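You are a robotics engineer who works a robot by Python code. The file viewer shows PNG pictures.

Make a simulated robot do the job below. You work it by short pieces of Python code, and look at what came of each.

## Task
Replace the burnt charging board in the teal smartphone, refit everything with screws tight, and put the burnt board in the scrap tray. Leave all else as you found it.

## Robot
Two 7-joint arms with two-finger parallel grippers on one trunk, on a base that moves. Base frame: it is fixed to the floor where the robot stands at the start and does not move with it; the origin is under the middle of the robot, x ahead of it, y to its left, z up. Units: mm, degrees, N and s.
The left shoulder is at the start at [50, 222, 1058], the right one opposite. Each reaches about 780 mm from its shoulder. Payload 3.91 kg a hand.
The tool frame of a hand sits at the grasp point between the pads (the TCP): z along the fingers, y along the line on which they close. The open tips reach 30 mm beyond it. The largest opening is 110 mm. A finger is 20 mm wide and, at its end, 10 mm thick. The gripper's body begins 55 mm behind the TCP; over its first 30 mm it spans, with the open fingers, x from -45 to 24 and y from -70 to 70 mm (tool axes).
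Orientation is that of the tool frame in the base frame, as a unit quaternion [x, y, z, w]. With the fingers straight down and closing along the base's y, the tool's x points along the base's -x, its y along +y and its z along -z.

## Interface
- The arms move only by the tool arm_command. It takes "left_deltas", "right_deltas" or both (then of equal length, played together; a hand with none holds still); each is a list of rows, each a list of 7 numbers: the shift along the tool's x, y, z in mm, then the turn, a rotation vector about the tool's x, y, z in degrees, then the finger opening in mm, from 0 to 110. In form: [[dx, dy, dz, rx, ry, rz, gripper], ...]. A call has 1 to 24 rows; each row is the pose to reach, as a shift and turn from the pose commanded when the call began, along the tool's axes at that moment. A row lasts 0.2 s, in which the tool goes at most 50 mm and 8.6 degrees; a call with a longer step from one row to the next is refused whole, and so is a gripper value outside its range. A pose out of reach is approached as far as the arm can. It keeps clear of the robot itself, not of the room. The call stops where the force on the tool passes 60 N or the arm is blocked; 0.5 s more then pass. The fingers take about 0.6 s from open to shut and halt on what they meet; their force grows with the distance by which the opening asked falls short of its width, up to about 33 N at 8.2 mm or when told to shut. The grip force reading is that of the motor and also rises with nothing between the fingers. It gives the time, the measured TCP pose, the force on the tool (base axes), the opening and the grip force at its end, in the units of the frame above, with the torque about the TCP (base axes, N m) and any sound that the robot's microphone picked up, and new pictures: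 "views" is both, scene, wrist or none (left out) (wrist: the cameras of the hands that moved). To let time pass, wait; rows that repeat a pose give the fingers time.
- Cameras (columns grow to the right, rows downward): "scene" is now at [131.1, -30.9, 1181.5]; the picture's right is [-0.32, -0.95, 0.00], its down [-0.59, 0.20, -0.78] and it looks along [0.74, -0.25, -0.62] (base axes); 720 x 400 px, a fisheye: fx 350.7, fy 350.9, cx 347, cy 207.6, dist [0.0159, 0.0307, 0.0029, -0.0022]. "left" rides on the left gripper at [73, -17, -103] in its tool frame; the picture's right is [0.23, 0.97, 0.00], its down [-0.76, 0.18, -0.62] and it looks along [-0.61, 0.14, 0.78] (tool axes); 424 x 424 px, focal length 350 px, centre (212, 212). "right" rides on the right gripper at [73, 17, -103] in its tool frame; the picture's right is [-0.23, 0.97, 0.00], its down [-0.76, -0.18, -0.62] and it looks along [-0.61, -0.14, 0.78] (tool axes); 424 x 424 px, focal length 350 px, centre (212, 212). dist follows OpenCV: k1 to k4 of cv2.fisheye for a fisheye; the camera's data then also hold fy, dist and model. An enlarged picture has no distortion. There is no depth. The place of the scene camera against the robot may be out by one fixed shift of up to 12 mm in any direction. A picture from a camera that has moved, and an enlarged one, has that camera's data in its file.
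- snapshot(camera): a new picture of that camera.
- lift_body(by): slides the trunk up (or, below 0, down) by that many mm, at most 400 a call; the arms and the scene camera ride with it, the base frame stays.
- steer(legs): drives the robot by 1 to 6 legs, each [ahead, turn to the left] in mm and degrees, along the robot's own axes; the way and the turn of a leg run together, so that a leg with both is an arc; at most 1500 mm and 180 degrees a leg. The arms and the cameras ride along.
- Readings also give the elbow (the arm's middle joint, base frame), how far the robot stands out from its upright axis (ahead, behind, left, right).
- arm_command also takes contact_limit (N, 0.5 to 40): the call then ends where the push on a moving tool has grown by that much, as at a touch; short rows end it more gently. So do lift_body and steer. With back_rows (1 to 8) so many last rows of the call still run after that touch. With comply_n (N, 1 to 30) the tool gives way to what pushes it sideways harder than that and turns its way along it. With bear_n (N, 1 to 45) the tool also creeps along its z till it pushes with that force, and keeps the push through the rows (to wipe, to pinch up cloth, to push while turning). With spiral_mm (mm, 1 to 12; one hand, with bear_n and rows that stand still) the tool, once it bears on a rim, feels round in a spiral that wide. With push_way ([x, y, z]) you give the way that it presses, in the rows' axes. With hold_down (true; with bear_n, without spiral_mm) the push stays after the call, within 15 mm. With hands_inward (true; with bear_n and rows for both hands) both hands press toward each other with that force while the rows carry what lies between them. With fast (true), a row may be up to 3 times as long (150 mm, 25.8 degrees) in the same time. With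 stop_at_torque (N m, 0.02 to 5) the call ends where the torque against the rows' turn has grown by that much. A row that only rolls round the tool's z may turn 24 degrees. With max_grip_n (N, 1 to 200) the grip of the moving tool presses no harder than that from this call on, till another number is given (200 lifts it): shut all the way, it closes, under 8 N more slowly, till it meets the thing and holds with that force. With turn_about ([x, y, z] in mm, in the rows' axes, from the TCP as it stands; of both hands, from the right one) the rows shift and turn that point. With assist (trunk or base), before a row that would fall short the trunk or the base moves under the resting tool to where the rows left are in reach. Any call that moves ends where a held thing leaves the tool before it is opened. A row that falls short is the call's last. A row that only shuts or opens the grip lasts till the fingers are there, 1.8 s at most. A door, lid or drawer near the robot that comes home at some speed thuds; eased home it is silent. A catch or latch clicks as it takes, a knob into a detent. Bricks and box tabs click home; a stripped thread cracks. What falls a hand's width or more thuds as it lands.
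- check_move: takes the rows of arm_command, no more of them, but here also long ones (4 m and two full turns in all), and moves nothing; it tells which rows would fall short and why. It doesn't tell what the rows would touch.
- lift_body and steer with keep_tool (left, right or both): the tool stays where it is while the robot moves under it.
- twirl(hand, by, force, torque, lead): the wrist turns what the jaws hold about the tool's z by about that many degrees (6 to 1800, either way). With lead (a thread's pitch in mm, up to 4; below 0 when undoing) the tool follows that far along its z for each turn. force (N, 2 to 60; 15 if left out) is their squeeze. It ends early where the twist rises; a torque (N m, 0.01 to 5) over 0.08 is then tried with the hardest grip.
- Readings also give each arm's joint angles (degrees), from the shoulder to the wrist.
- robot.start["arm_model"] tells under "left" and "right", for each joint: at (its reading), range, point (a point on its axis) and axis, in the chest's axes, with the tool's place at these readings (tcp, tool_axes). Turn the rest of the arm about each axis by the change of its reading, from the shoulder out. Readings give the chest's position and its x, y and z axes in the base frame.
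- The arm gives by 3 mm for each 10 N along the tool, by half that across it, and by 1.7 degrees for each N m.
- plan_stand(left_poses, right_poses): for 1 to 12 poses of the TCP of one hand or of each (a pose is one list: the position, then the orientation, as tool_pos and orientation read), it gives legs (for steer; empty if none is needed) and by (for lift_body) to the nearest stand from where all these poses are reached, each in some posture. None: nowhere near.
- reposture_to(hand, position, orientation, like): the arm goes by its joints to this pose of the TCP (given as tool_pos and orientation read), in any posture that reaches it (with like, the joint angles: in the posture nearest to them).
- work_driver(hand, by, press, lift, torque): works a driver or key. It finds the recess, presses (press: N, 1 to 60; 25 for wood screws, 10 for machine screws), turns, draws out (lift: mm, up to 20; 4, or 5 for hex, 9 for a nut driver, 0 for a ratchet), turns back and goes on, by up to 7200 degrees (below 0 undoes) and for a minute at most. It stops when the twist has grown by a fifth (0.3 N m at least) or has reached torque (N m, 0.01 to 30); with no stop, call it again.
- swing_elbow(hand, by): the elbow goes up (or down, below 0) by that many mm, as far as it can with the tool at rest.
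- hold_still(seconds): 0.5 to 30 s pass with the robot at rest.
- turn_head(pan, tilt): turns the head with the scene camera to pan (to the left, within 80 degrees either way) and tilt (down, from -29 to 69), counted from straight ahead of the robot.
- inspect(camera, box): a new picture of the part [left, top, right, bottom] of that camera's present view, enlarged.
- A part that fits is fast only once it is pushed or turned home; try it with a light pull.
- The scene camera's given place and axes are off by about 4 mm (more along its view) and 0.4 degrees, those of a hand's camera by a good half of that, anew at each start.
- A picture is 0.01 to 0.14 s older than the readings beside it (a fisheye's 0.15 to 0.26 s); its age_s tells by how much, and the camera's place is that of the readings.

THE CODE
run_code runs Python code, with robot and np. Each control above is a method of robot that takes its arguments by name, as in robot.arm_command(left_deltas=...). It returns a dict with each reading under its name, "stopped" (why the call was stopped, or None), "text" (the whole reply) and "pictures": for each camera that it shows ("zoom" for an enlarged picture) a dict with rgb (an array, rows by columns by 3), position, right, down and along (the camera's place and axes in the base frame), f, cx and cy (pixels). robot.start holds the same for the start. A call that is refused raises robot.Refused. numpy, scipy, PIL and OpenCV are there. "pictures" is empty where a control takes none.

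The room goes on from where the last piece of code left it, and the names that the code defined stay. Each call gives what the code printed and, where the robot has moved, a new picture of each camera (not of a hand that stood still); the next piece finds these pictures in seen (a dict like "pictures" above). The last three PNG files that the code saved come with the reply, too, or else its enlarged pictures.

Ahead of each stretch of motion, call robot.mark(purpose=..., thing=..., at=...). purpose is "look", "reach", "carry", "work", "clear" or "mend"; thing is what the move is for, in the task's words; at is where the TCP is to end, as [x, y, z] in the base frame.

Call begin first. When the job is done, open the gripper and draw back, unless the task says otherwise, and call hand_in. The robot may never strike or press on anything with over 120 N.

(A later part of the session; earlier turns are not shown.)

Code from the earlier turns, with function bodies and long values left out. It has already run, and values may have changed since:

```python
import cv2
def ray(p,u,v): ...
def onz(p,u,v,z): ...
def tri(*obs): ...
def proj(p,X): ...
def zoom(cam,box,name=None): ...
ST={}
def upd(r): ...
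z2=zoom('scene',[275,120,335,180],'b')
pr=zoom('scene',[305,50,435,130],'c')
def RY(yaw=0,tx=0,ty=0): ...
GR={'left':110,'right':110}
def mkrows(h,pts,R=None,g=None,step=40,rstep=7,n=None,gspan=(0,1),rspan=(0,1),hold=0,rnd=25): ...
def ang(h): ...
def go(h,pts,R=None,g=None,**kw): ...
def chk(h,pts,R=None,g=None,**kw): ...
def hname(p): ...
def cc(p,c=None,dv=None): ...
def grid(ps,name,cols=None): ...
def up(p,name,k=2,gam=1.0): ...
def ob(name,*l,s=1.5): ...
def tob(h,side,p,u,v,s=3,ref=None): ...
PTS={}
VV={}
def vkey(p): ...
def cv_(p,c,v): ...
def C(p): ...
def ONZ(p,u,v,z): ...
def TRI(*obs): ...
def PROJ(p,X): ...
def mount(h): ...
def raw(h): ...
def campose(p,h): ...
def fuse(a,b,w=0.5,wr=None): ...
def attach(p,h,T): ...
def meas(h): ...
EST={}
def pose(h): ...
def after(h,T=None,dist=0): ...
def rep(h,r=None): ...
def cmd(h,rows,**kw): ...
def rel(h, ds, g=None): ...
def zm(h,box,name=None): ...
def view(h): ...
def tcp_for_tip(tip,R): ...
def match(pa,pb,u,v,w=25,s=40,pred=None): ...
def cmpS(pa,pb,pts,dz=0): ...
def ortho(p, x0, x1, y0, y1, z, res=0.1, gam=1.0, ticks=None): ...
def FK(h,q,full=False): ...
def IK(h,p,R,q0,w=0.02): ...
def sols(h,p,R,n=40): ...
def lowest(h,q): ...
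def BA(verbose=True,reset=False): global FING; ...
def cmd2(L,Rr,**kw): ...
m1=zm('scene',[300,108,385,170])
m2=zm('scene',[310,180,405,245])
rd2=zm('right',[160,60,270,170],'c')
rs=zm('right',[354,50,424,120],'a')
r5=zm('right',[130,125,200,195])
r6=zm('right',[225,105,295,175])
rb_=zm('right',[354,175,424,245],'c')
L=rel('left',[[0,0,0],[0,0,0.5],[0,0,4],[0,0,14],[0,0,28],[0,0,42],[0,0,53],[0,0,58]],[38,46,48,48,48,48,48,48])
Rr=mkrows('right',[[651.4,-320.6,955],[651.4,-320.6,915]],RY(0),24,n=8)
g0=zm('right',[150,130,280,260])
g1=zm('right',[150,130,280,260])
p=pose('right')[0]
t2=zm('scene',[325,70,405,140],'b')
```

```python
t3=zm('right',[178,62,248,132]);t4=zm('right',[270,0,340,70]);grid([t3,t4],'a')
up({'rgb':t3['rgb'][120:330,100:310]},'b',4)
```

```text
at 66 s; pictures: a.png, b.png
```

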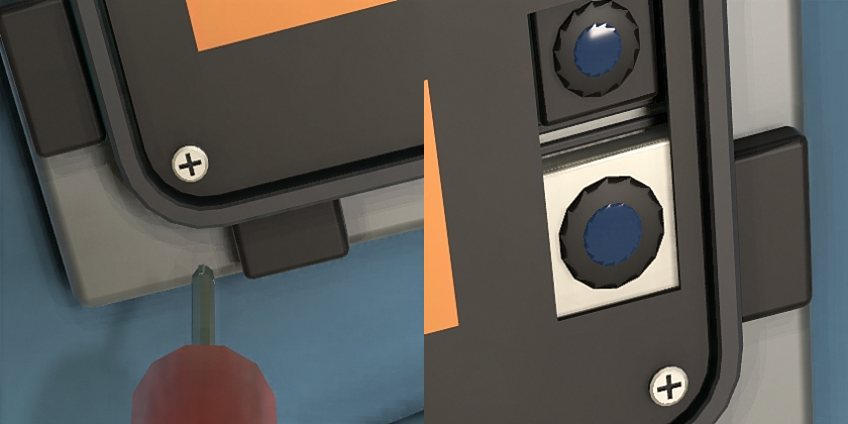

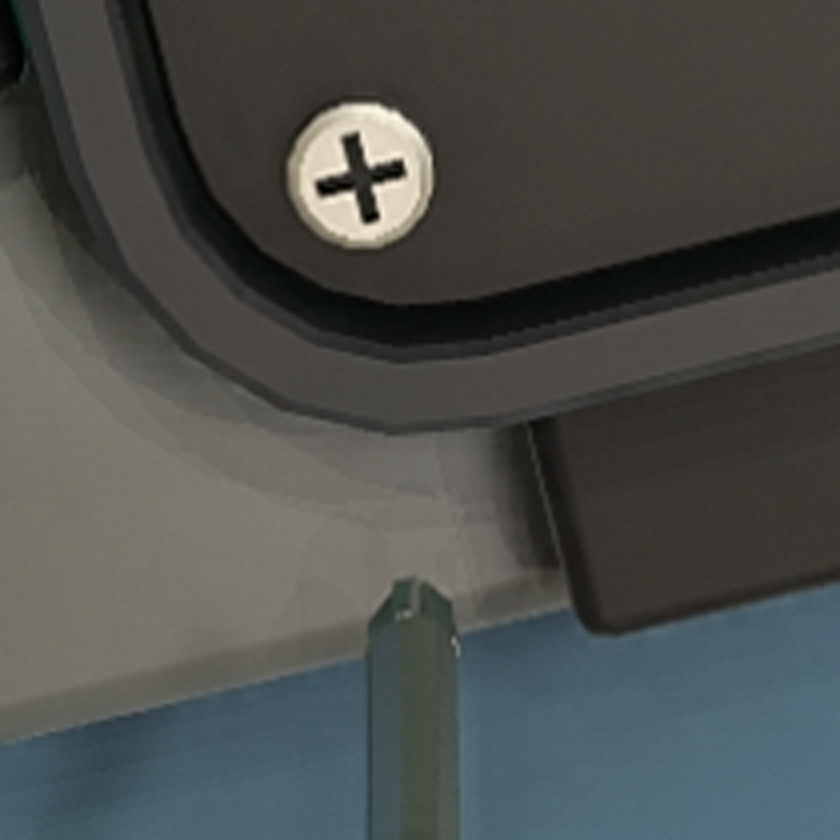

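```python
ob('scFR',(t3,190,163.7),(t2,329,492),s=1);ob('scFL',(t4,245,386),(m1,127,249),s=1)
ob('tipA',(t3,203.3,266),(t2,331,367),s=1.5)
BA(['sc','tip']);w=VV[vkey(t3)];print(w)
TIP=t3['R'].inv().apply(PTS['tipA']-t3['tcp']-w[:3]);print('TIP',TIP)
zs_=PTS['scFR'][2]
print(ONZ(m2,139,493,zs_),ONZ(m2,600,428,zs_))
```

```text
scFL [ 679.95 -133.69  845.44] +- [1.02 0.47 1.13]
scFR [ 681.03 -196.66  845.33] +- [0.98 0.39 1.06]
tipA [ 682.47 -195.85  869.95] +- [1.02 0.4  1.13]
{'scene': array([ 1.24, -0.77, -3.04,  0.45, -0.42, -0.43, -7.88,  1.26,  1.98]), 'left': array([-0.41, -0.02,  5.7 ,  0.08, -0.12,  0.03,  0.  ,  0.  ,  0.  ]), 'right': array([-0.24, -1.27, -2.06,  0.13,  0.21,  0.1 ,  0.  ,  0.  ,  0.  ])} fing [ 9.71  0.86 29.98] cost 25.985063884096842
[ 0.54  0.29  0.21  0.04 -0.03 -0.  ]
TIP [-0.24  0.27 92.63]
[ 527.36 -136.52  845.33] [ 528.38 -199.52  845.33]
at 66 s; pictures: none, as the robot has not moved
```

```python
SCR={'FR':PTS['scFR'].copy(),'FL':PTS['scFL'].copy(),'NL':ONZ(m2,139,493,zs_),'NR':ONZ(m2,600,428,zs_)}
robot.mark(purpose='work',thing='far right screw',at=[681,-196.7,938])
d=SCR['FR']+[0,0,4.5]-PTS['tipA']
r=go('right',[pose('right')[0]+d],None,0,step=9)
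u1=zm('right',[178,62,248,132]);u2=zm('scene',[345,95,385,135]);
print(ST['right_joint angles'])
r=upd(robot.work_driver(hand='right',by=-1080,press=10,lift=4))
rep('right',r);after('right');print(EST['right'][0],ST['right_joint angles'])
u3=zm('right',[178,62,248,132]);u4=zm('scene',[345,95,385,135]);grid([u1,u3],'a');grid([u2,u4],'b')
```

```text
right read [ 680.5 -196.3  943.9] [ 0.34  0.   -0.23] F [0.0, 0.1, -0.5] T [-0.01, -0.02, 0.02] gap 10.8 gf 33.9 t 67.7 stopped: None
   meas-cmd [0.11 0.17 0.69] est [ 680.17 -197.17  942.4 ] [ 0.17  0.01 -0.11]
[124.2, 21.2, -118.9, 97.7, -59.4, 73.1, -117.4]
right read [ 680.7 -196.3  944.2] [29.91  0.02  0.36] F [0.4, -0.5, 0.1] T [0.0, -0.01, -0.03] gap 10.8 gf 33.0 t 134.1 stopped: None
   > turned: -191.0
[ 681.62 -196.6   944.2 ] [101.2, 26.2, -89.5, 96.6, -78.9, 94.3, -139.8]
at 134 s; pictures: scene, right, a.png, b.png
```

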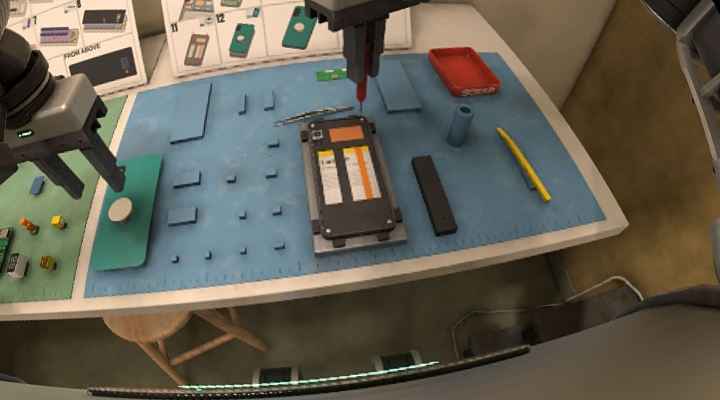

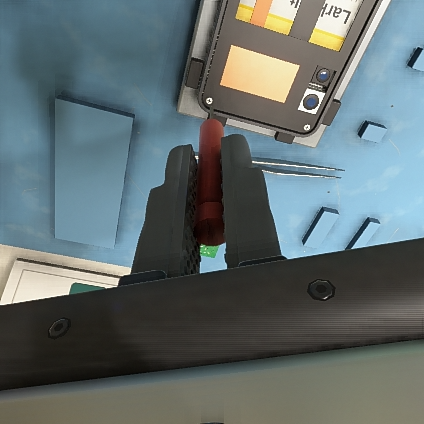

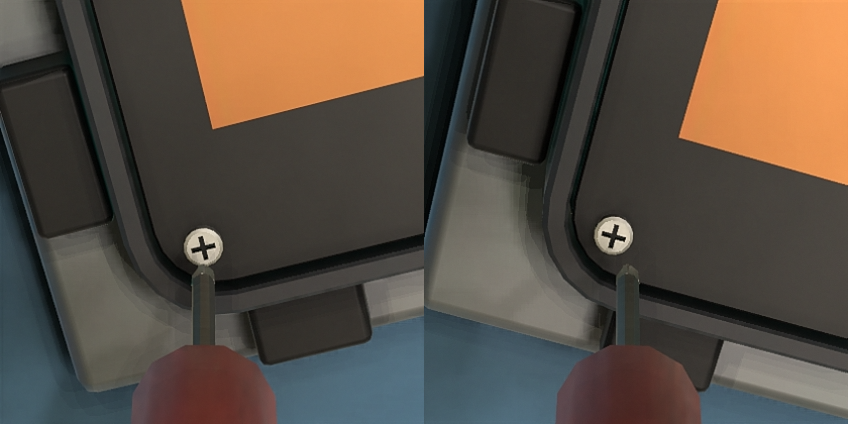

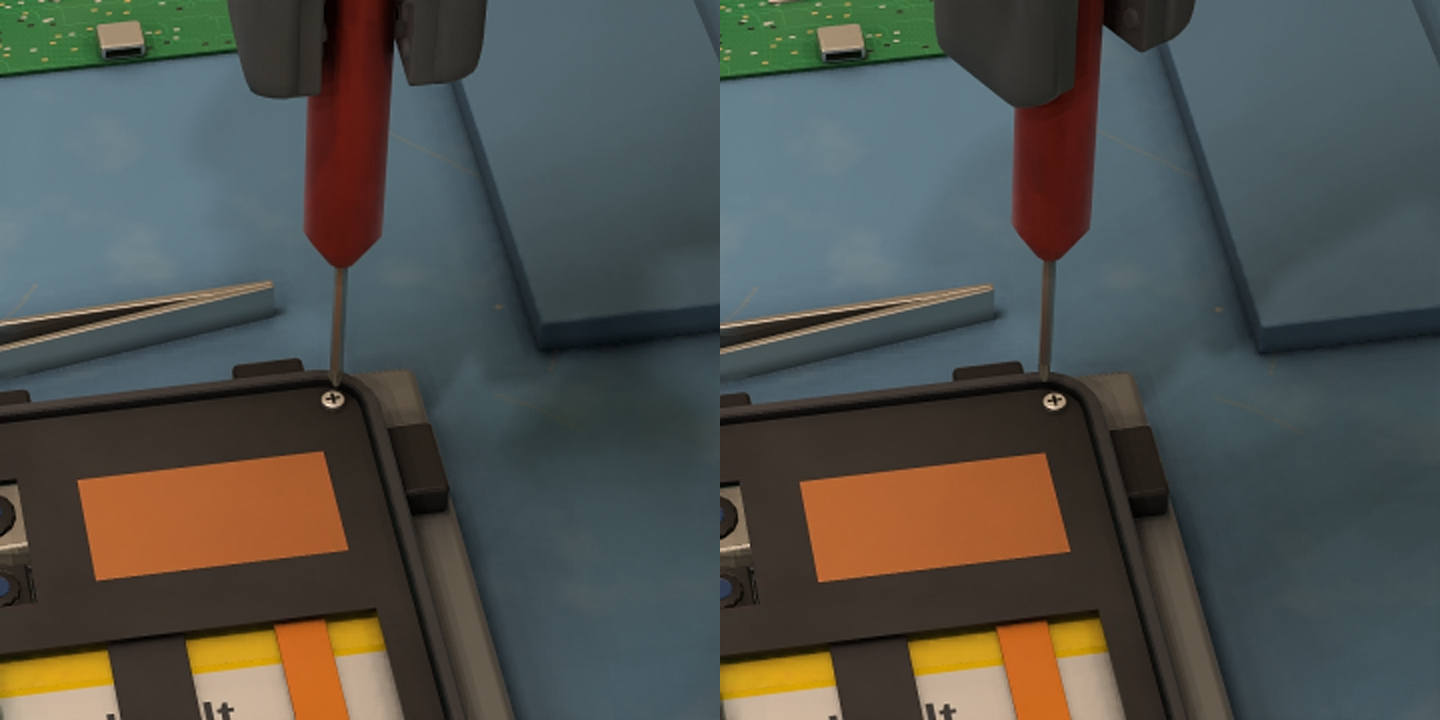

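```python
print(r['text'])
c=SCR['FR']
def loc(p,c,w=5,z=None,res=0.025,gam=0.8): return ortho(p,c[0]-w,c[0]+w,c[1]-w,c[1]+w,c[2] if z is None else z,res,gam,2)
grid([loc(t3,c),loc(u1,c),loc(u3,c)],'a')
```

```text
clock: 134.1
left_tool_pos: [588.5, 113.9, 919.0]
left_orientation: [0.0, 1.0, 0.0, 0.01]
left_ft_force: [0.6, 0.4, 0.4]
left_torque: [-0.03, 0.03, 0.03]
left_finger_gap: 48.4
left_gripper_force: 0.1
left_joint angles: [95.2, 66.0, -83.9, 129.7, -82.4, 96.6, -115.0]
left_elbow: [446.1, 364.2, 1070.5]
right_tool_pos: [680.7, -196.3, 944.2]
right_orientation: [-0.258, 0.966, 0.001, -0.003]
right_ft_force: [0.4, -0.5, 0.1]
right_torque: [0.0, -0.01, -0.03]
right_finger_gap: 10.8
right_gripper_force: 33.0
right_joint angles: [101.2, 26.2, -89.5, 96.6, -78.9, 94.3, -139.8]
right_elbow: [566.1, -456.3, 1111.8]
trunk travel left (down, up): [-298.0, 184.0]
robot x, y, heading: [250.7, -122.7, -0.5]
stands out: [482.0, 293.0, 547.0, 392.0]
chest position: [251.0, -119.4, 1056.5]
chest axes: [[0.9999, -0.0134, 0.0], [0.0134, 0.9999, 0.0], [0.0, 0.0, 1.0]]
head pan, tilt: [-8.0, 58.0]
turned: -191.0
at 134 s; pictures: a.png
```

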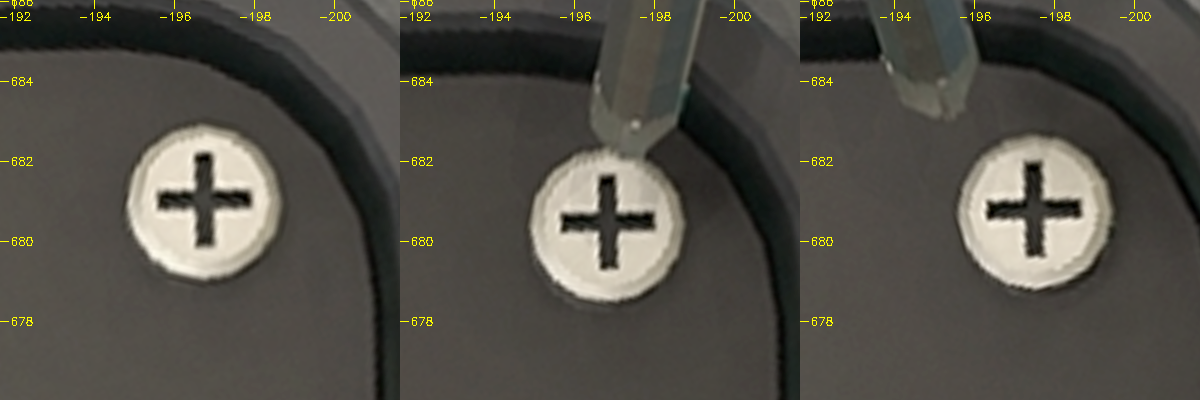

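```python
def toolray(p,u,v):
    o,d=ray(cc(p),u,v);return p['R'].inv().apply(o-p['tcp']),p['R'].inv().apply(d)
def intool(p,u,v,zw):
    # the point seen at (u,v) that lies at height zw, relative to the TCP, in base axes
    return onz(cc(p),u,v,zw)-p['tcp']
print('tip',TRI((u3,203.3,266),(u4,325,381)),'screw',TRI((u3,190,236),(u4,334,401)))
print('before tip',TRI((u1,203.3,266),(u2,336,384)),'screw',TRI((u1,203.5,247),(u2,333,399)))
up({'rgb':u4['rgb'][330:430,280:380]},'a',6,0.6);up({'rgb':u2['rgb'][330:430,280:380]},'b',6,0.6)
```

```text
tip (array([ 682.06, -195.49,  849.02]), [0.28, 0.28]) screw (array([ 680.94, -197.05,  845.48]), [0.42, 0.42])
before tip (array([ 680.98, -196.86,  848.73]), [0.07, 0.07]) screw (array([ 680.08, -196.46,  846.39]), [0.22, 0.22])
at 134 s; pictures: a.png, b.png
```

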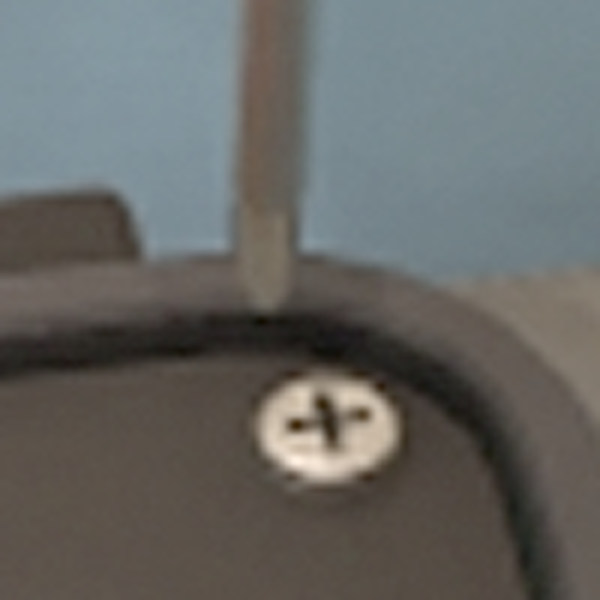

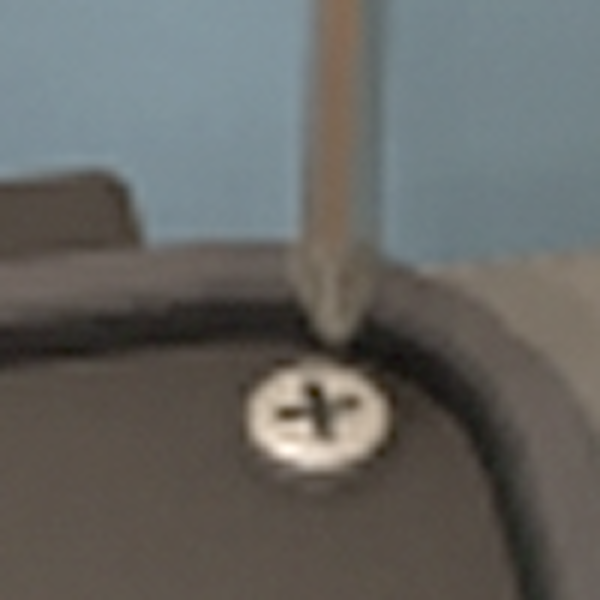

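```python
def abs_rows(h,poses,g=None):
    p0,R0=pose(h);g=GR[h] if g is None else g
    return [[*map(float,R0.inv().apply(p-p0)),*map(float,(R0.inv()*R).as_rotvec(degrees=True)),float(g)] for p,R in poses]
def tippose(tip,yaw):
    R=RY(yaw);return np.array(tip,float)-R.apply(TIP),R
def tipnow():
    p,R=pose('right');return p+R.apply(TIP)
def blob(p,u,v,w=26):
    g=cv2.cvtColor(p['rgb'],cv2.COLOR_RGB2GRAY);u,v=int(u),int(v);s=g[v-w:v+w,u-w:u+w]
    m=(s>0.5*(np.percentile(s,97)+np.percentile(s,15))).astype(np.uint8);m=cv2.morphologyEx(m,cv2.MORPH_CLOSE,np.ones((7,7),np.uint8))
    c=max(cv2.findContours(m,cv2.RETR_EXTERNAL,cv2.CHAIN_APPROX_NONE)[0],key=cv2.contourArea);(x,y),r_=cv2.minEnclosingCircle(c)
    return x+u-w,y+v-w,r_
YAW=29.9
aim=tipnow()-[1.1,1.55,3.55];print('screw in command frame',aim)
ps_=[tippose(aim+[0,0,3.0],YAW-4)]+[tippose(aim+[0,0,2.5],y) for y in np.linspace(YAW-4,-269,15)[1:]]
rows=abs_rows('right',ps_);print(robot.check_move(right_deltas=rows)['text'])
try:
    r=cmd('right',rows);YAW=-269
    print(ST['right_joint angles'])
    u5=zm('right',[178,62,248,132]);u6=zm('scene',[345,95,385,135]);up({'rgb':u5['rgb'][170:330,120:280]},'a',4);up({'rgb':u6['rgb'][330:430,280:380]},'b',6,0.6)
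except robot.Refused as ex: print(ex)
```

```text
screw in command frame [ 679.94 -197.62  848.03]
right hand would fall short: row 10, 11, 12, 13, 14, 15 (row 10: joint 7 at its end (1 is at the shoulder); short by 1.0 mm and 132.0 degrees; another posture of the arm reaches the last pose; with assist the robot looks for a place from which the rows are in reach)
right read [ 680.7 -197.8  943.8] [91.05 -0.08 -0.24] F [-0.6, 0.2, 0.2] T [-0.01, -0.05, 0.0] gap 10.8 gf 33.4 t 137.5 stopped: None
   meas-cmd [ 0.42 -0.3   0.23] est [ 680.42 -198.02  943.27] [90.97 -0.06 -0.12]
[120.8, 22.6, -114.6, 97.5, -63.0, 76.2, 153.6]
at 138 s; pictures: scene, right, a.png, b.png
```

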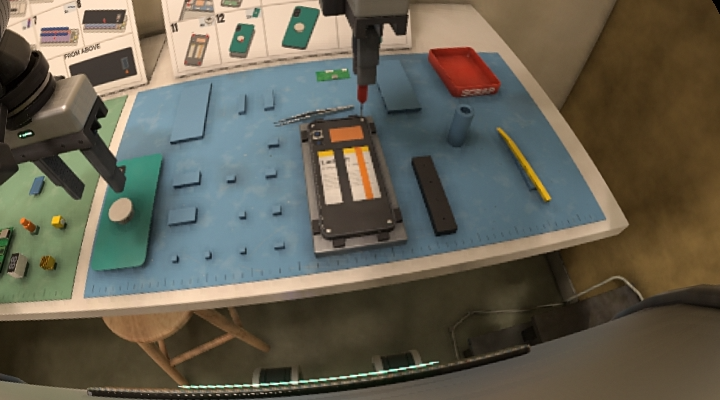

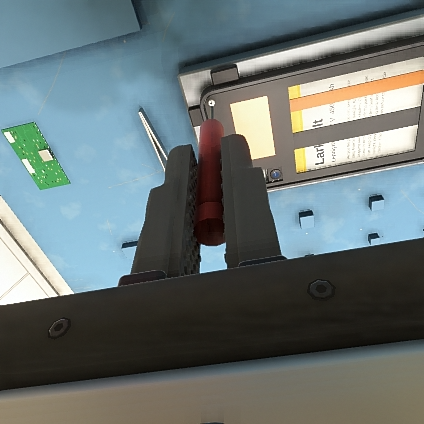

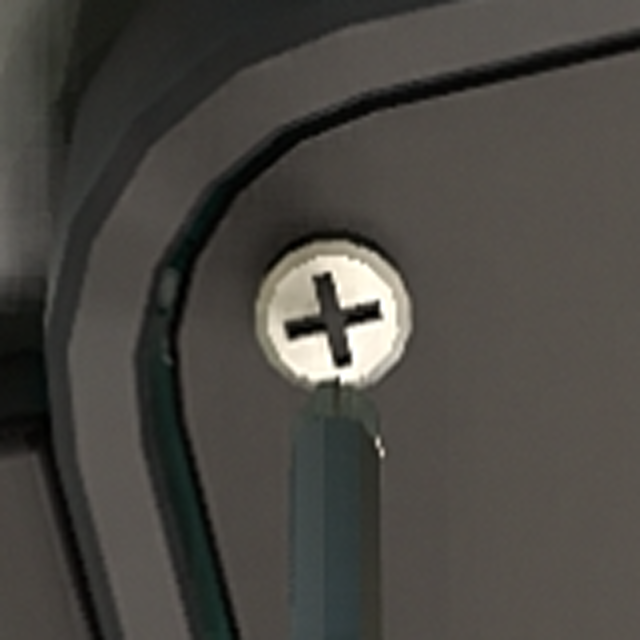

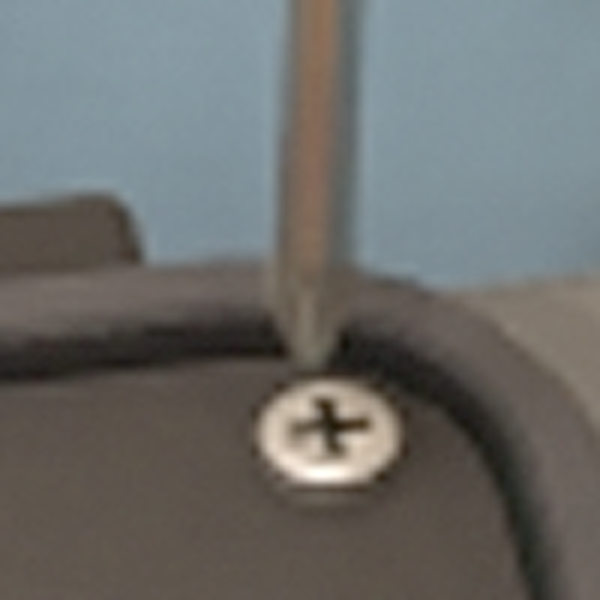

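```python
a_,e1=TRI((u5,203.3,266),(u6,332.2,391));b_,e2=TRI((u5,203.5,249.5),(u6,335,401.3));print(a_,b_,a_-b_,e1,e2)
```

```text
[ 680.71 -196.58  848.15] [ 680.59 -197.2   845.88] [0.12 0.63 2.27] [0.39, 0.39] [0.51, 0.51]
at 138 s; pictures: none, as the robot has not moved
```

```python
aim=tipnow()-(a_-b_);print(aim)
r=cmd('right',abs_rows('right',[tippose(aim+[0,0,z],YAW) for z in (1.5,0.3,-1,-2.2,-3.2,-3.2,-3.2,-3.2)]))
u5=zm('right',[178,62,248,132]);u6=zm('scene',[345,95,385,135]);up({'rgb':u5['rgb'][170:330,120:280]},'a',4);up({'rgb':u6['rgb'][330:430,280:380]},'b',6,0.6)
```

```text
[ 680.23 -198.5   848.37]
right read [ 679.2 -199.1  940.1] [91.13  0.   -0.32] F [0.3, -1.0, 4.3] T [-0.02, 0.01, 0.03] gap 10.8 gf 32.8 t 139.2 stopped: None
   > left_mean force: [-0.17, -0.28, -0.04]
   > right_mean force: [-0.33, -0.52, 4.24]
   meas-cmd [-0.57  0.65  2.27] est [ 680.5  -198.74  937.8 ] [91.  0.  0.]
at 139 s; pictures: scene, right, a.png, b.png
```

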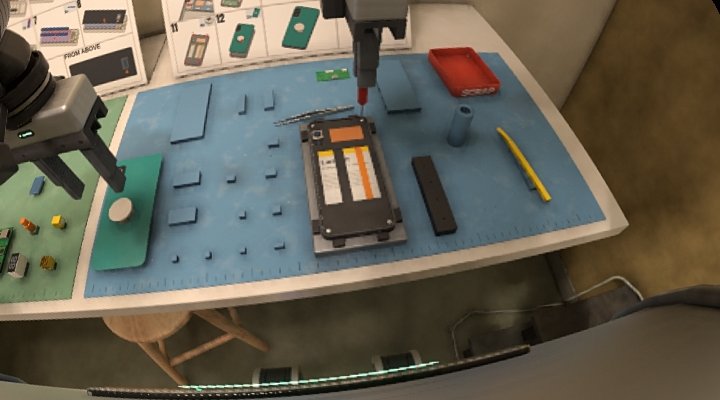

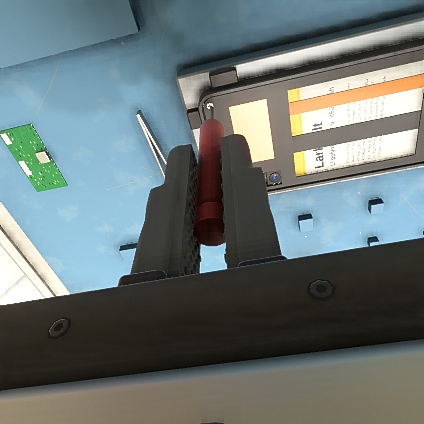

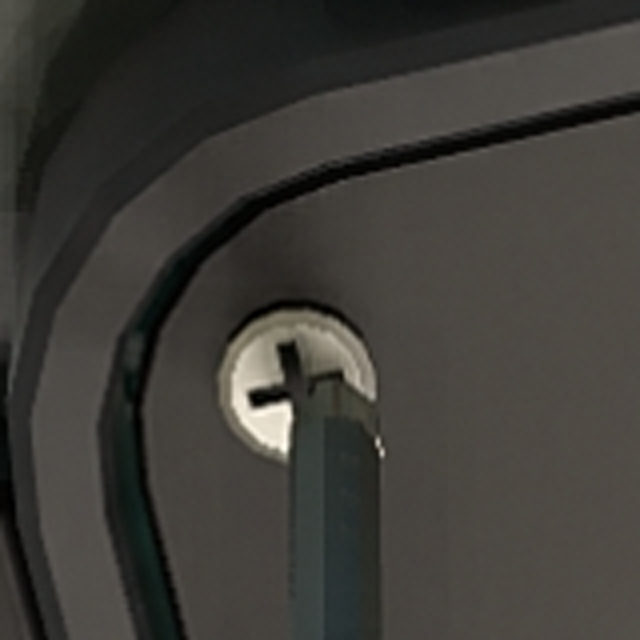

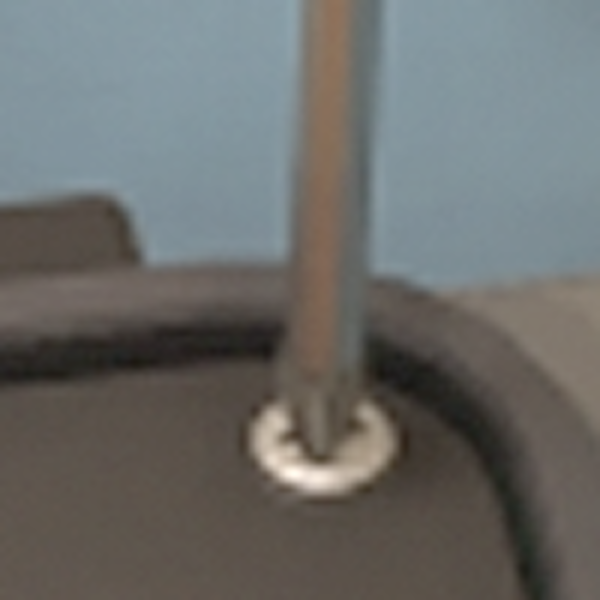

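```python
r=cmd('right',abs_rows('right',[tippose(aim+[x,0,z],YAW) for x,z in ((0.3,-2.8),(0.6,-2.8),(0.9,-2.8),(1.2,-2.8),(1.4,-3),(1.4,-3.2),(1.4,-3.2),(1.4,-3.2))]))
u5=zm('right',[178,62,248,132]);u6=zm('scene',[345,95,385,135]);up({'rgb':u5['rgb'][170:330,120:280]},'a',4);up({'rgb':u6['rgb'][330:430,280:380]},'b',6,0.6)
```

```text
right read [ 680.6 -197.8  940. ] [91.13 -0.08  0.24] F [-0.9, -0.5, 6.8] T [-0.03, 0.2, -0.03] gap 10.8 gf 33.0 t 140.9 stopped: None
   > left_mean force: [-0.37, 0.07, -0.17]
   > right_mean force: [-1.54, 0.05, 6.6]
   meas-cmd [-1.24  0.39  2.21] est [ 681.9  -198.74  937.8 ] [91.  0.  0.]
at 141 s; pictures: scene, a.png, b.png
```

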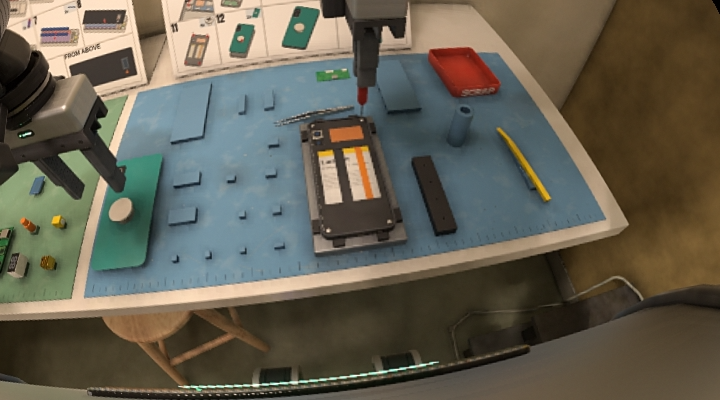

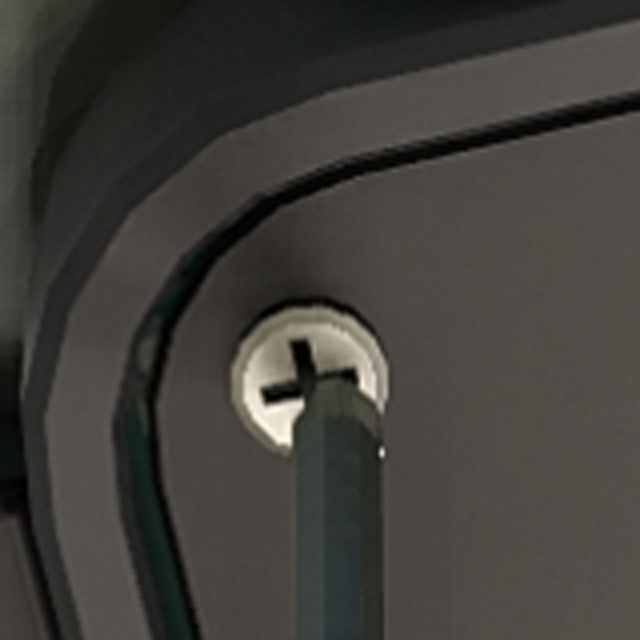

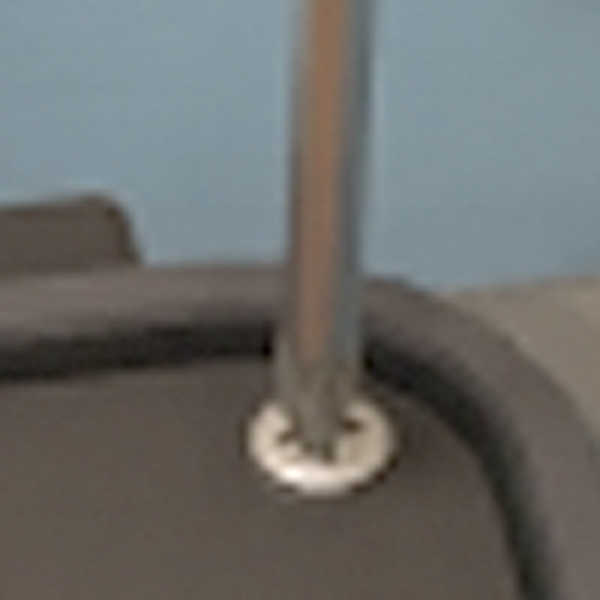

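```python
seq=[(1.7,-3.0,0),(1.9,-3.0,8),(1.7,-3.2,20),(1.4,-3.4,35),(1.1,-3.6,55),(0.9,-3.8,75),(0.8,-4,95),(0.8,-4,110),(0.8,-4,120),(0.8,-4,120),(0.8,-4,120)]
r=cmd('right',abs_rows('right',[tippose(aim+[x,0,z],YAW+a_) for x,z,a_ in seq]));YAW+=120
u5=zm('right',[178,62,248,132]);u6=zm('scene',[345,95,385,135]);up({'rgb':u5['rgb'][170:330,120:280]},'a',4);up({'rgb':u6['rgb'][330:430,280:380]},'b',6,0.6)
```

```text
right read [ 682.5 -196.4  939.5] [-148.79    0.      0.  ] F [0.4, 0.0, 5.6] T [-0.05, 0.0, -0.04] gap 10.8 gf 32.9 t 143.5 stopped: None
   > left_mean force: [0.08, -0.36, -0.06]
   > right_mean force: [0.83, -0.06, 6.07]
   meas-cmd [1.04 1.12 2.65] est [ 681.1  -198.14  937.  ] [-149.    0.    0.]
at 143 s; pictures: scene, right, a.png, b.png
```

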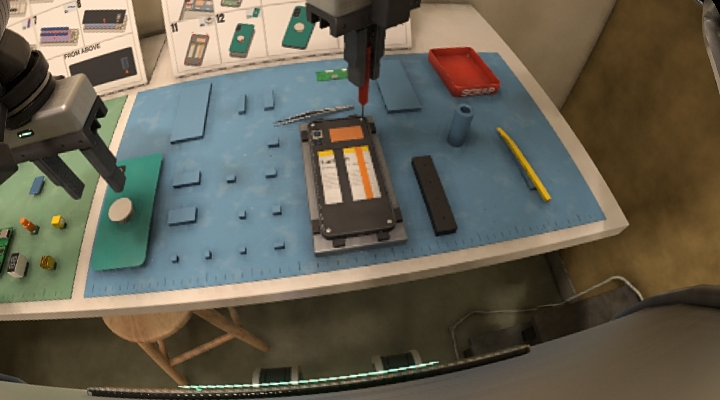

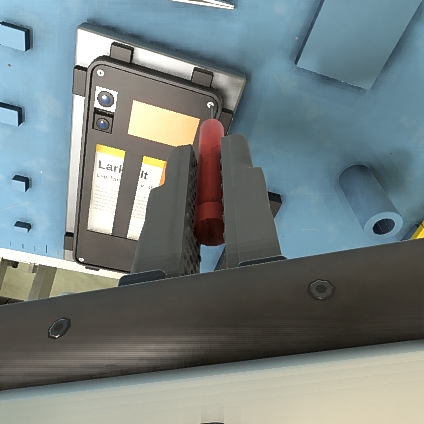

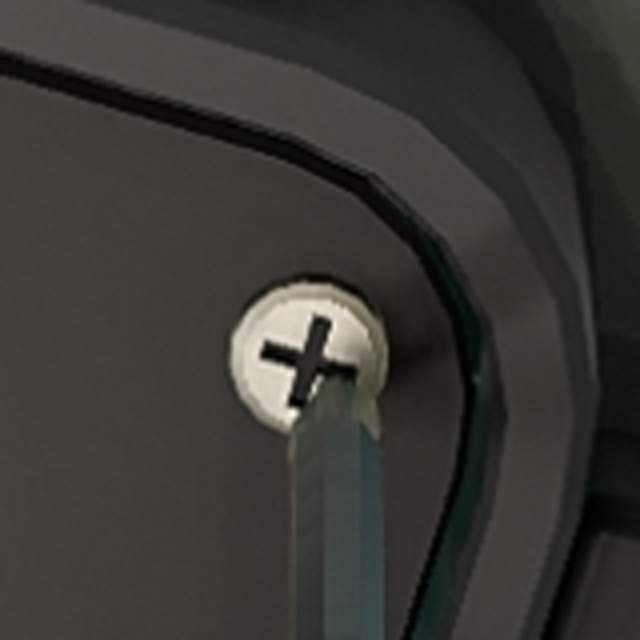

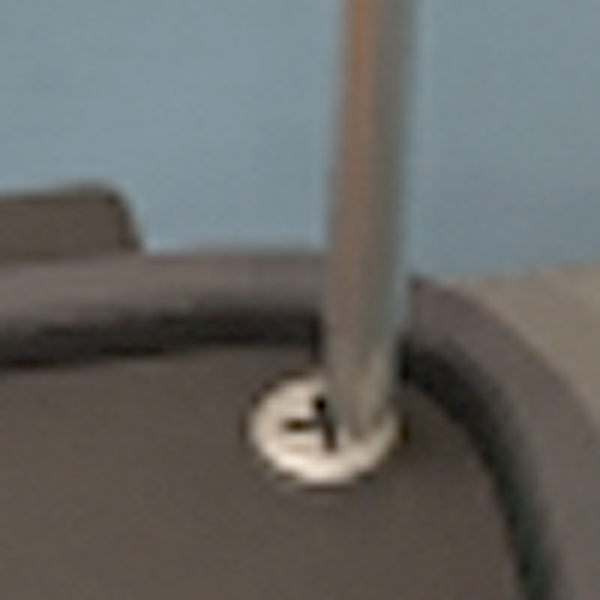

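```python
TIP=np.array([-0.9,-0.3,92.6])
p,R=pose('right');tn=tipnow();print(tn)
aim=np.array([tn[0]+0.3,tn[1]+0.9,aim[2]-1.5])
r=cmd('right',abs_rows('right',[tippose([tn[0],tn[1],aim[2]+0.3],YAW)]+[tippose(aim+[0,0,1.2],y) for y in (-135,-113,-95,-89)]));YAW=-89
def look(n=0):
    global u5,u6
    u5=zm('right',[178,62,248,132]);u6=zm('scene',[345,95,385,135])
    A=cv2.resize(u5['rgb'][190:310,143:263],None,fx=5,fy=5,interpolation=cv2.INTER_CUBIC);B=cv2.resize(u6['rgb'][350:425,295:370],None,fx=8,fy=8,interpolation=cv2.INTER_CUBIC)
    grid([A,(255*(B/255.)**0.6).astype(np.uint8)],'a%d'%n)
look()
```

```text
[ 680.17 -198.35  844.4 ]
right read [ 680.2 -195.3  940.4] [-88.87  -0.08   0.08] F [0.4, -0.6, -0.1] T [-0.01, 0.0, -0.01] gap 10.8 gf 33.0 t 144.9 stopped: None
   meas-cmd [-0.61  1.57 -0.29] est [ 680.52 -195.93  940.56] [-88.98  -0.01   0.01]
at 145 s; pictures: scene, right, a0.png
```

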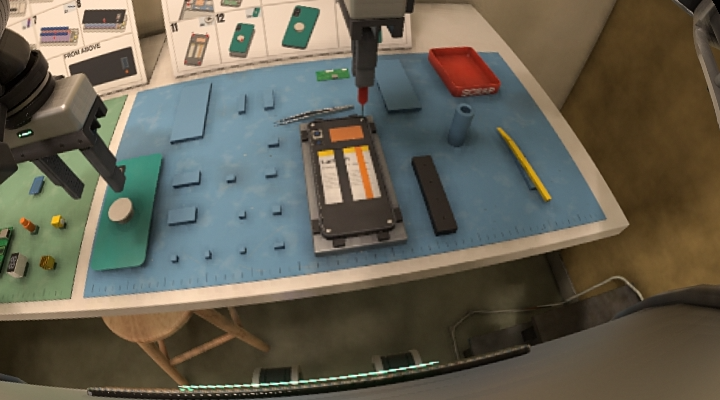

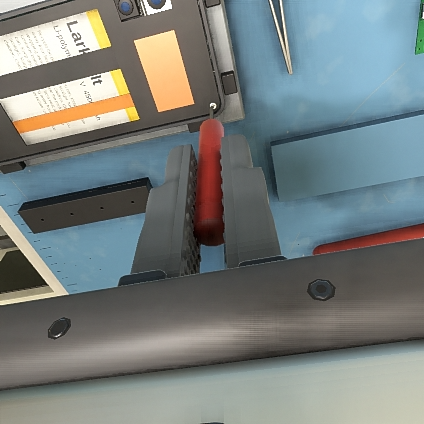

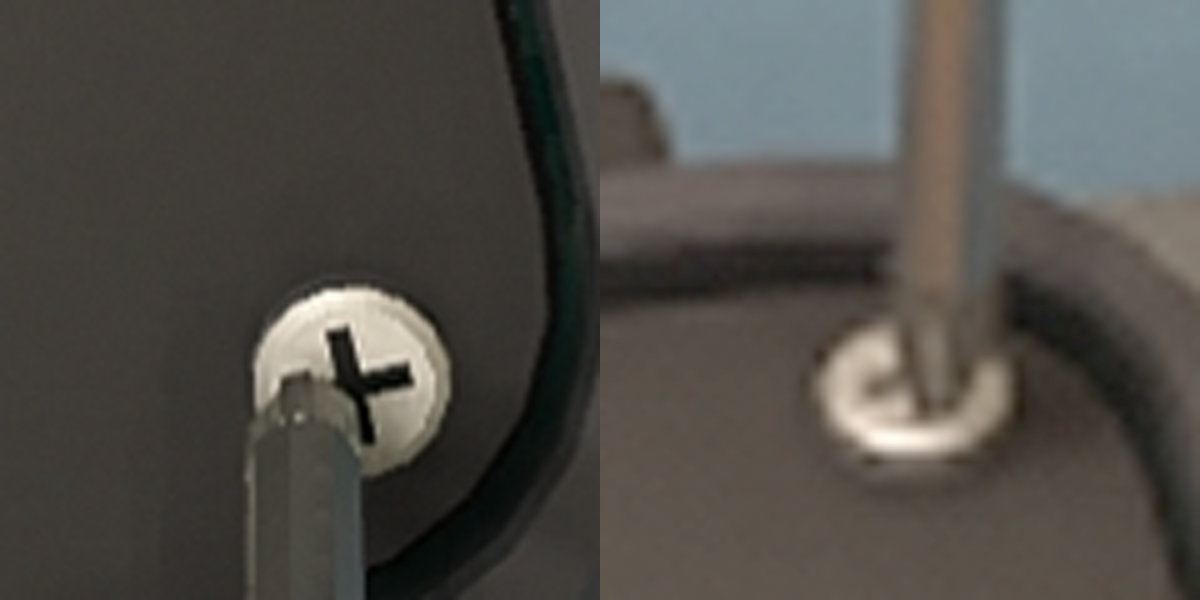

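```python
r=cmd('right',rel('right',[[0.6,0.2,0.4],[1.1,0.4,0.4],[1.1,0.4,-0.3],[1.1,0.4,-1.0],[1.1,0.4,-1.5],[1.1,0.4,-1.5],[1.1,0.4,-1.5]]))
look()
```

```text
right read [ 682.1 -195.1  940.1] [-89.03  -0.08   0.08] F [0.3, -0.7, 2.0] T [-0.02, 0.01, 0.0] gap 10.8 gf 33.2 t 146.4 stopped: None
   > left_mean force: [0.19, 0.13, 0.32]
   > right_mean force: [-0.17, 0.2, 2.75]
   meas-cmd [0.36 0.04 0.78] est [ 681.62 -195.53  939.06] [-88.98  -0.01   0.01]
at 146 s; pictures: scene, a0.png
```

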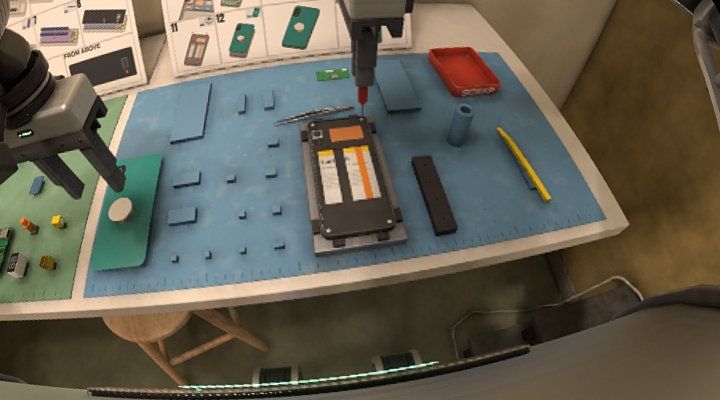

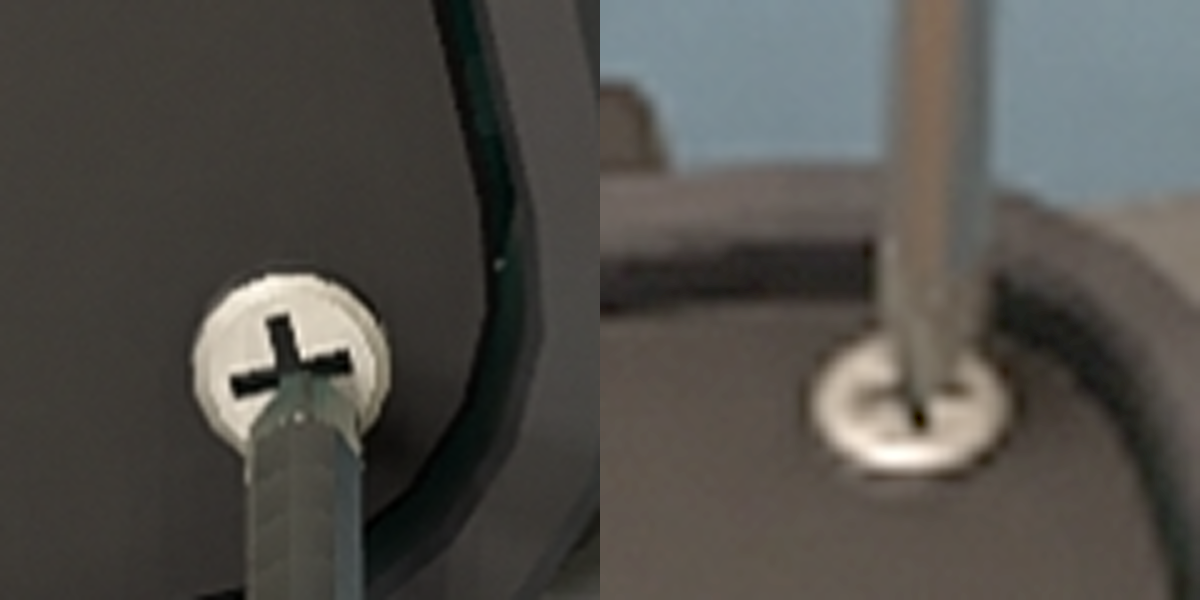

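```python
tn=tipnow();print(tn)
r=cmd('right',abs_rows('right',[tippose(tn+[0,0.15,z],YAW+a_) for z,a_ in((-1.2,0),(-2.4,0),(-2.4,8),(-2.4,20),(-2.4,33),(-2.4,45),(-2.4,45),(-2.4,45),(-2.4,45))]));YAW+=45
look()
```

```text
[ 681.31 -196.45  846.46]
right read [ 680.3 -195.6  939.6] [-43.94  -0.04  -0.11] F [-0.1, -0.7, 9.9] T [-0.04, 0.04, 0.0] gap 10.8 gf 33.1 t 148.3 stopped: None
   > left_mean force: [-0.26, -0.2, 0.17]
   > right_mean force: [-0.95, -0.6, 9.03]
   meas-cmd [-0.06  0.87  3.32] est [ 680.87 -195.46  936.66] [-44.   0.   0.]
at 148 s; pictures: scene, right, a0.png
```

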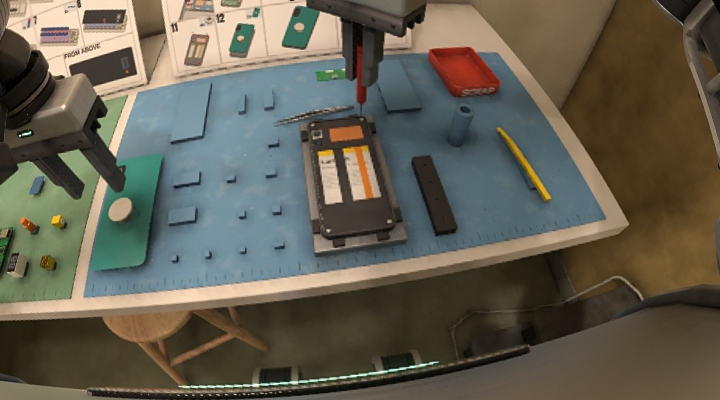

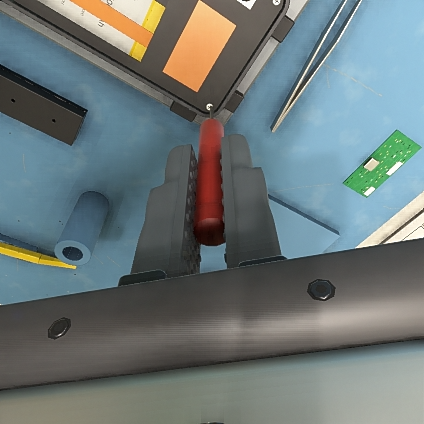

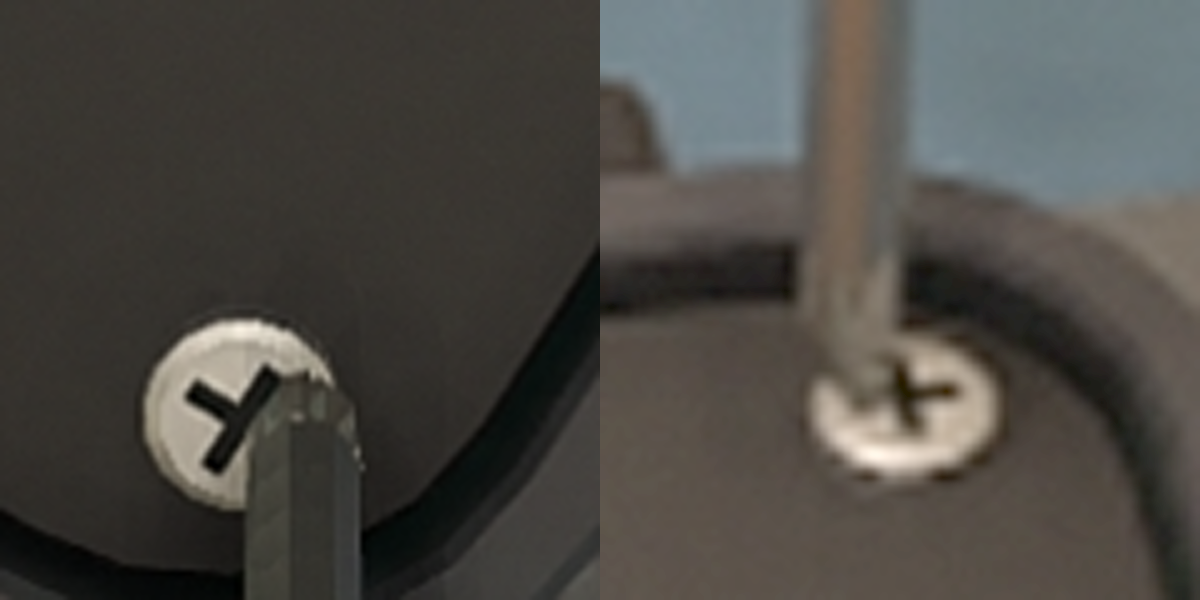

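```python
for n,(u,v,w) in dict(screw=(333,401,11),orTR=(325,452,12),orBR=(347,550,12),orTL=(79,480,12),rim=(372,395,12),pad=(430,426,12)).items():
    m=match(u2,u4,u,v,w,8);print(n,np.array(m)-[u,v,0])
print(u2['position'],u4['position'],u2['f'])
up({'rgb':u5['rgb'][200:340,130:270]},'a',6,0.5)
b_=zm('scene',[345,80,385,120]);up({'rgb':b_['rgb'][380:560,240:420]},'b',5,0.6)
```

```text
screw [1.74 1.9  0.98]
orTR [1.88 1.84 1.  ]
orBR [1.93 1.66 0.99]
orTL [2.28 1.77 0.99]
rim [0.89 1.24 0.98]
pad [-0.15  2.62  0.97]
[ 365.8 -131.6 1149.7] [ 365.9 -131.7 1150.3] 2685.9
at 148 s; pictures: a.png, b.png
```

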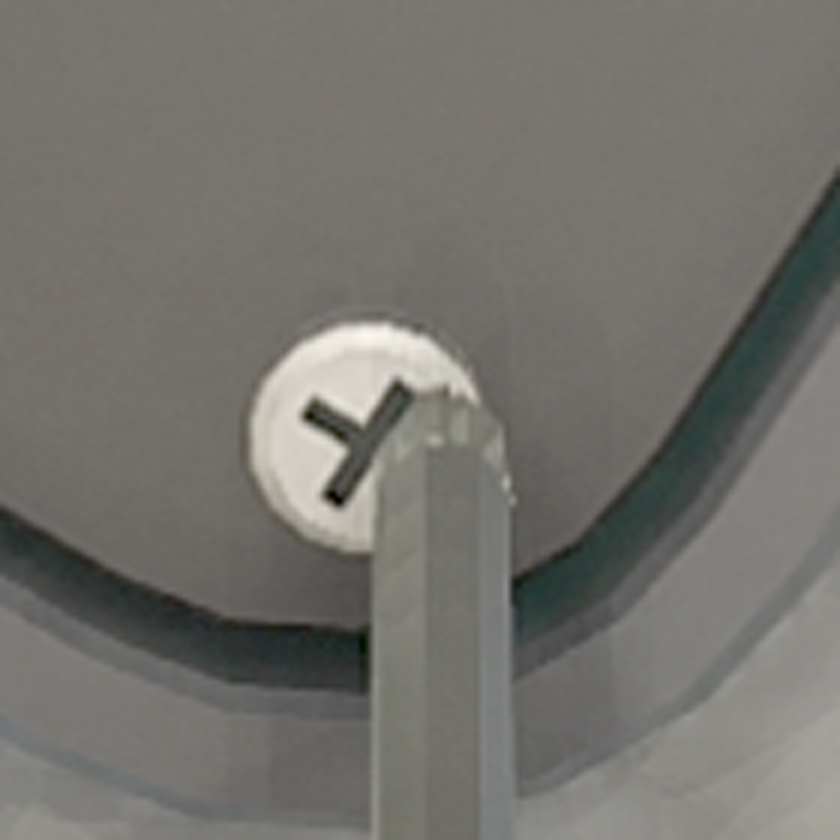

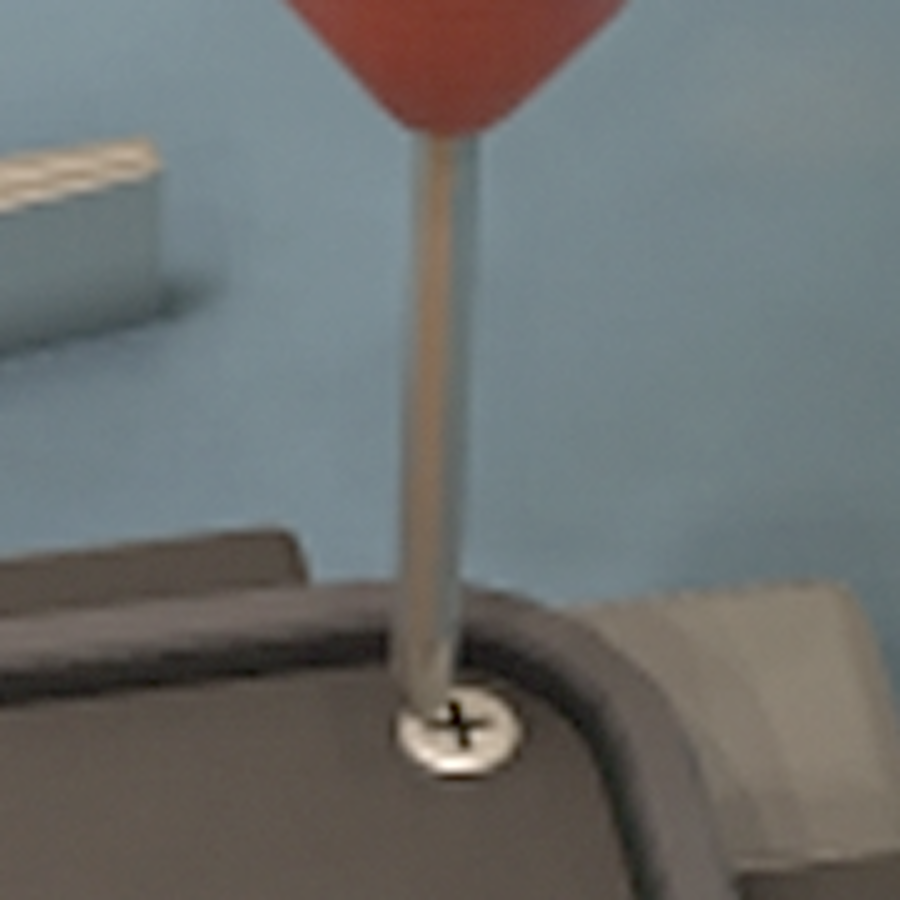

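```python
print({k:v for k,v in ST.items() if k not in robot.start})
print(robot.start['text'])
up({'rgb':t2['rgb'][300:390,290:380]},'a',8,0.7)
```

```text
{"left joints allow a turn about the tool's z of": [50.0, -280.0], 'stopped in row 13 (left hand)': "the force on the tool changed by as much as was asked; the commanded pose now lies on the row's line, as far along as the tool got", 'left_mean force': [-0.26, -0.2, 0.17], 'right_mean force': [-0.95, -0.6, 9.03], 'stopped in row 6 (left hand)': "the force on the tool changed by as much as was asked; the commanded pose now lies on the row's line, as far along as the tool got", 'stopped in row 5 (left hand)': "the force on the tool changed by as much as was asked; the commanded pose now lies on the row's line, as far along as the tool got", 'stopped in row 10 (left hand)': "the force on the tool changed by as much as was asked; the commanded pose now lies on the row's line, as far along as the tool got", "right joints allow a turn about the tool's z of": [260.0, -100.0], 'heard': 'pop', 'stopped in row 7 (left hand)': "the force on the tool changed by as much as was asked; the commanded pose now lies on the row's line, as far along as the tool got", 'turned': -191.0}
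clock: 0.0
left_tool_pos: [340.7, 3.6, 1008.2]
left_orientation: [0.0, 1.0, 0.0, 0.001]
left_ft_force: [-0.4, 0.1, -0.2]
left_torque: [-0.02, -0.01, -0.01]
left_finger_gap: 109.8
left_gripper_force: 0.0
left_joint angles: [99.2, 14.7, -72.6, 104.6, -75.9, 106.5, -86.7]
left_elbow: [340.3, 279.3, 1111.1]
right_tool_pos: [333.9, -325.1, 999.5]
right_orientation: [0.001, 1.0, 0.0, 0.001]
right_ft_force: [1.4, -0.9, 0.2]
right_torque: [0.0, -0.03, 0.0]
right_finger_gap: 110.3
right_gripper_force: 0.0
right_joint angles: [-10.1, 116.6, 24.0, 119.7, -61.2, 87.4, -143.0]
right_elbow: [93.2, -486.6, 1194.0]
trunk travel left (down, up): [-300.0, 182.0]
robot x, y, heading: [-1.6, -2.8, -0.1]
stands out: [402.0, 293.0, 337.0, 559.0]
chest position: [-0.5, 0.7, 1056.9]
chest axes: [[1.0, 0.0, 0.0], [0.0, 1.0, 0.0], [0.0, 0.0, 1.0]]
head pan, tilt: [-18.8, 38.7]
at 148 s; pictures: a.png
```

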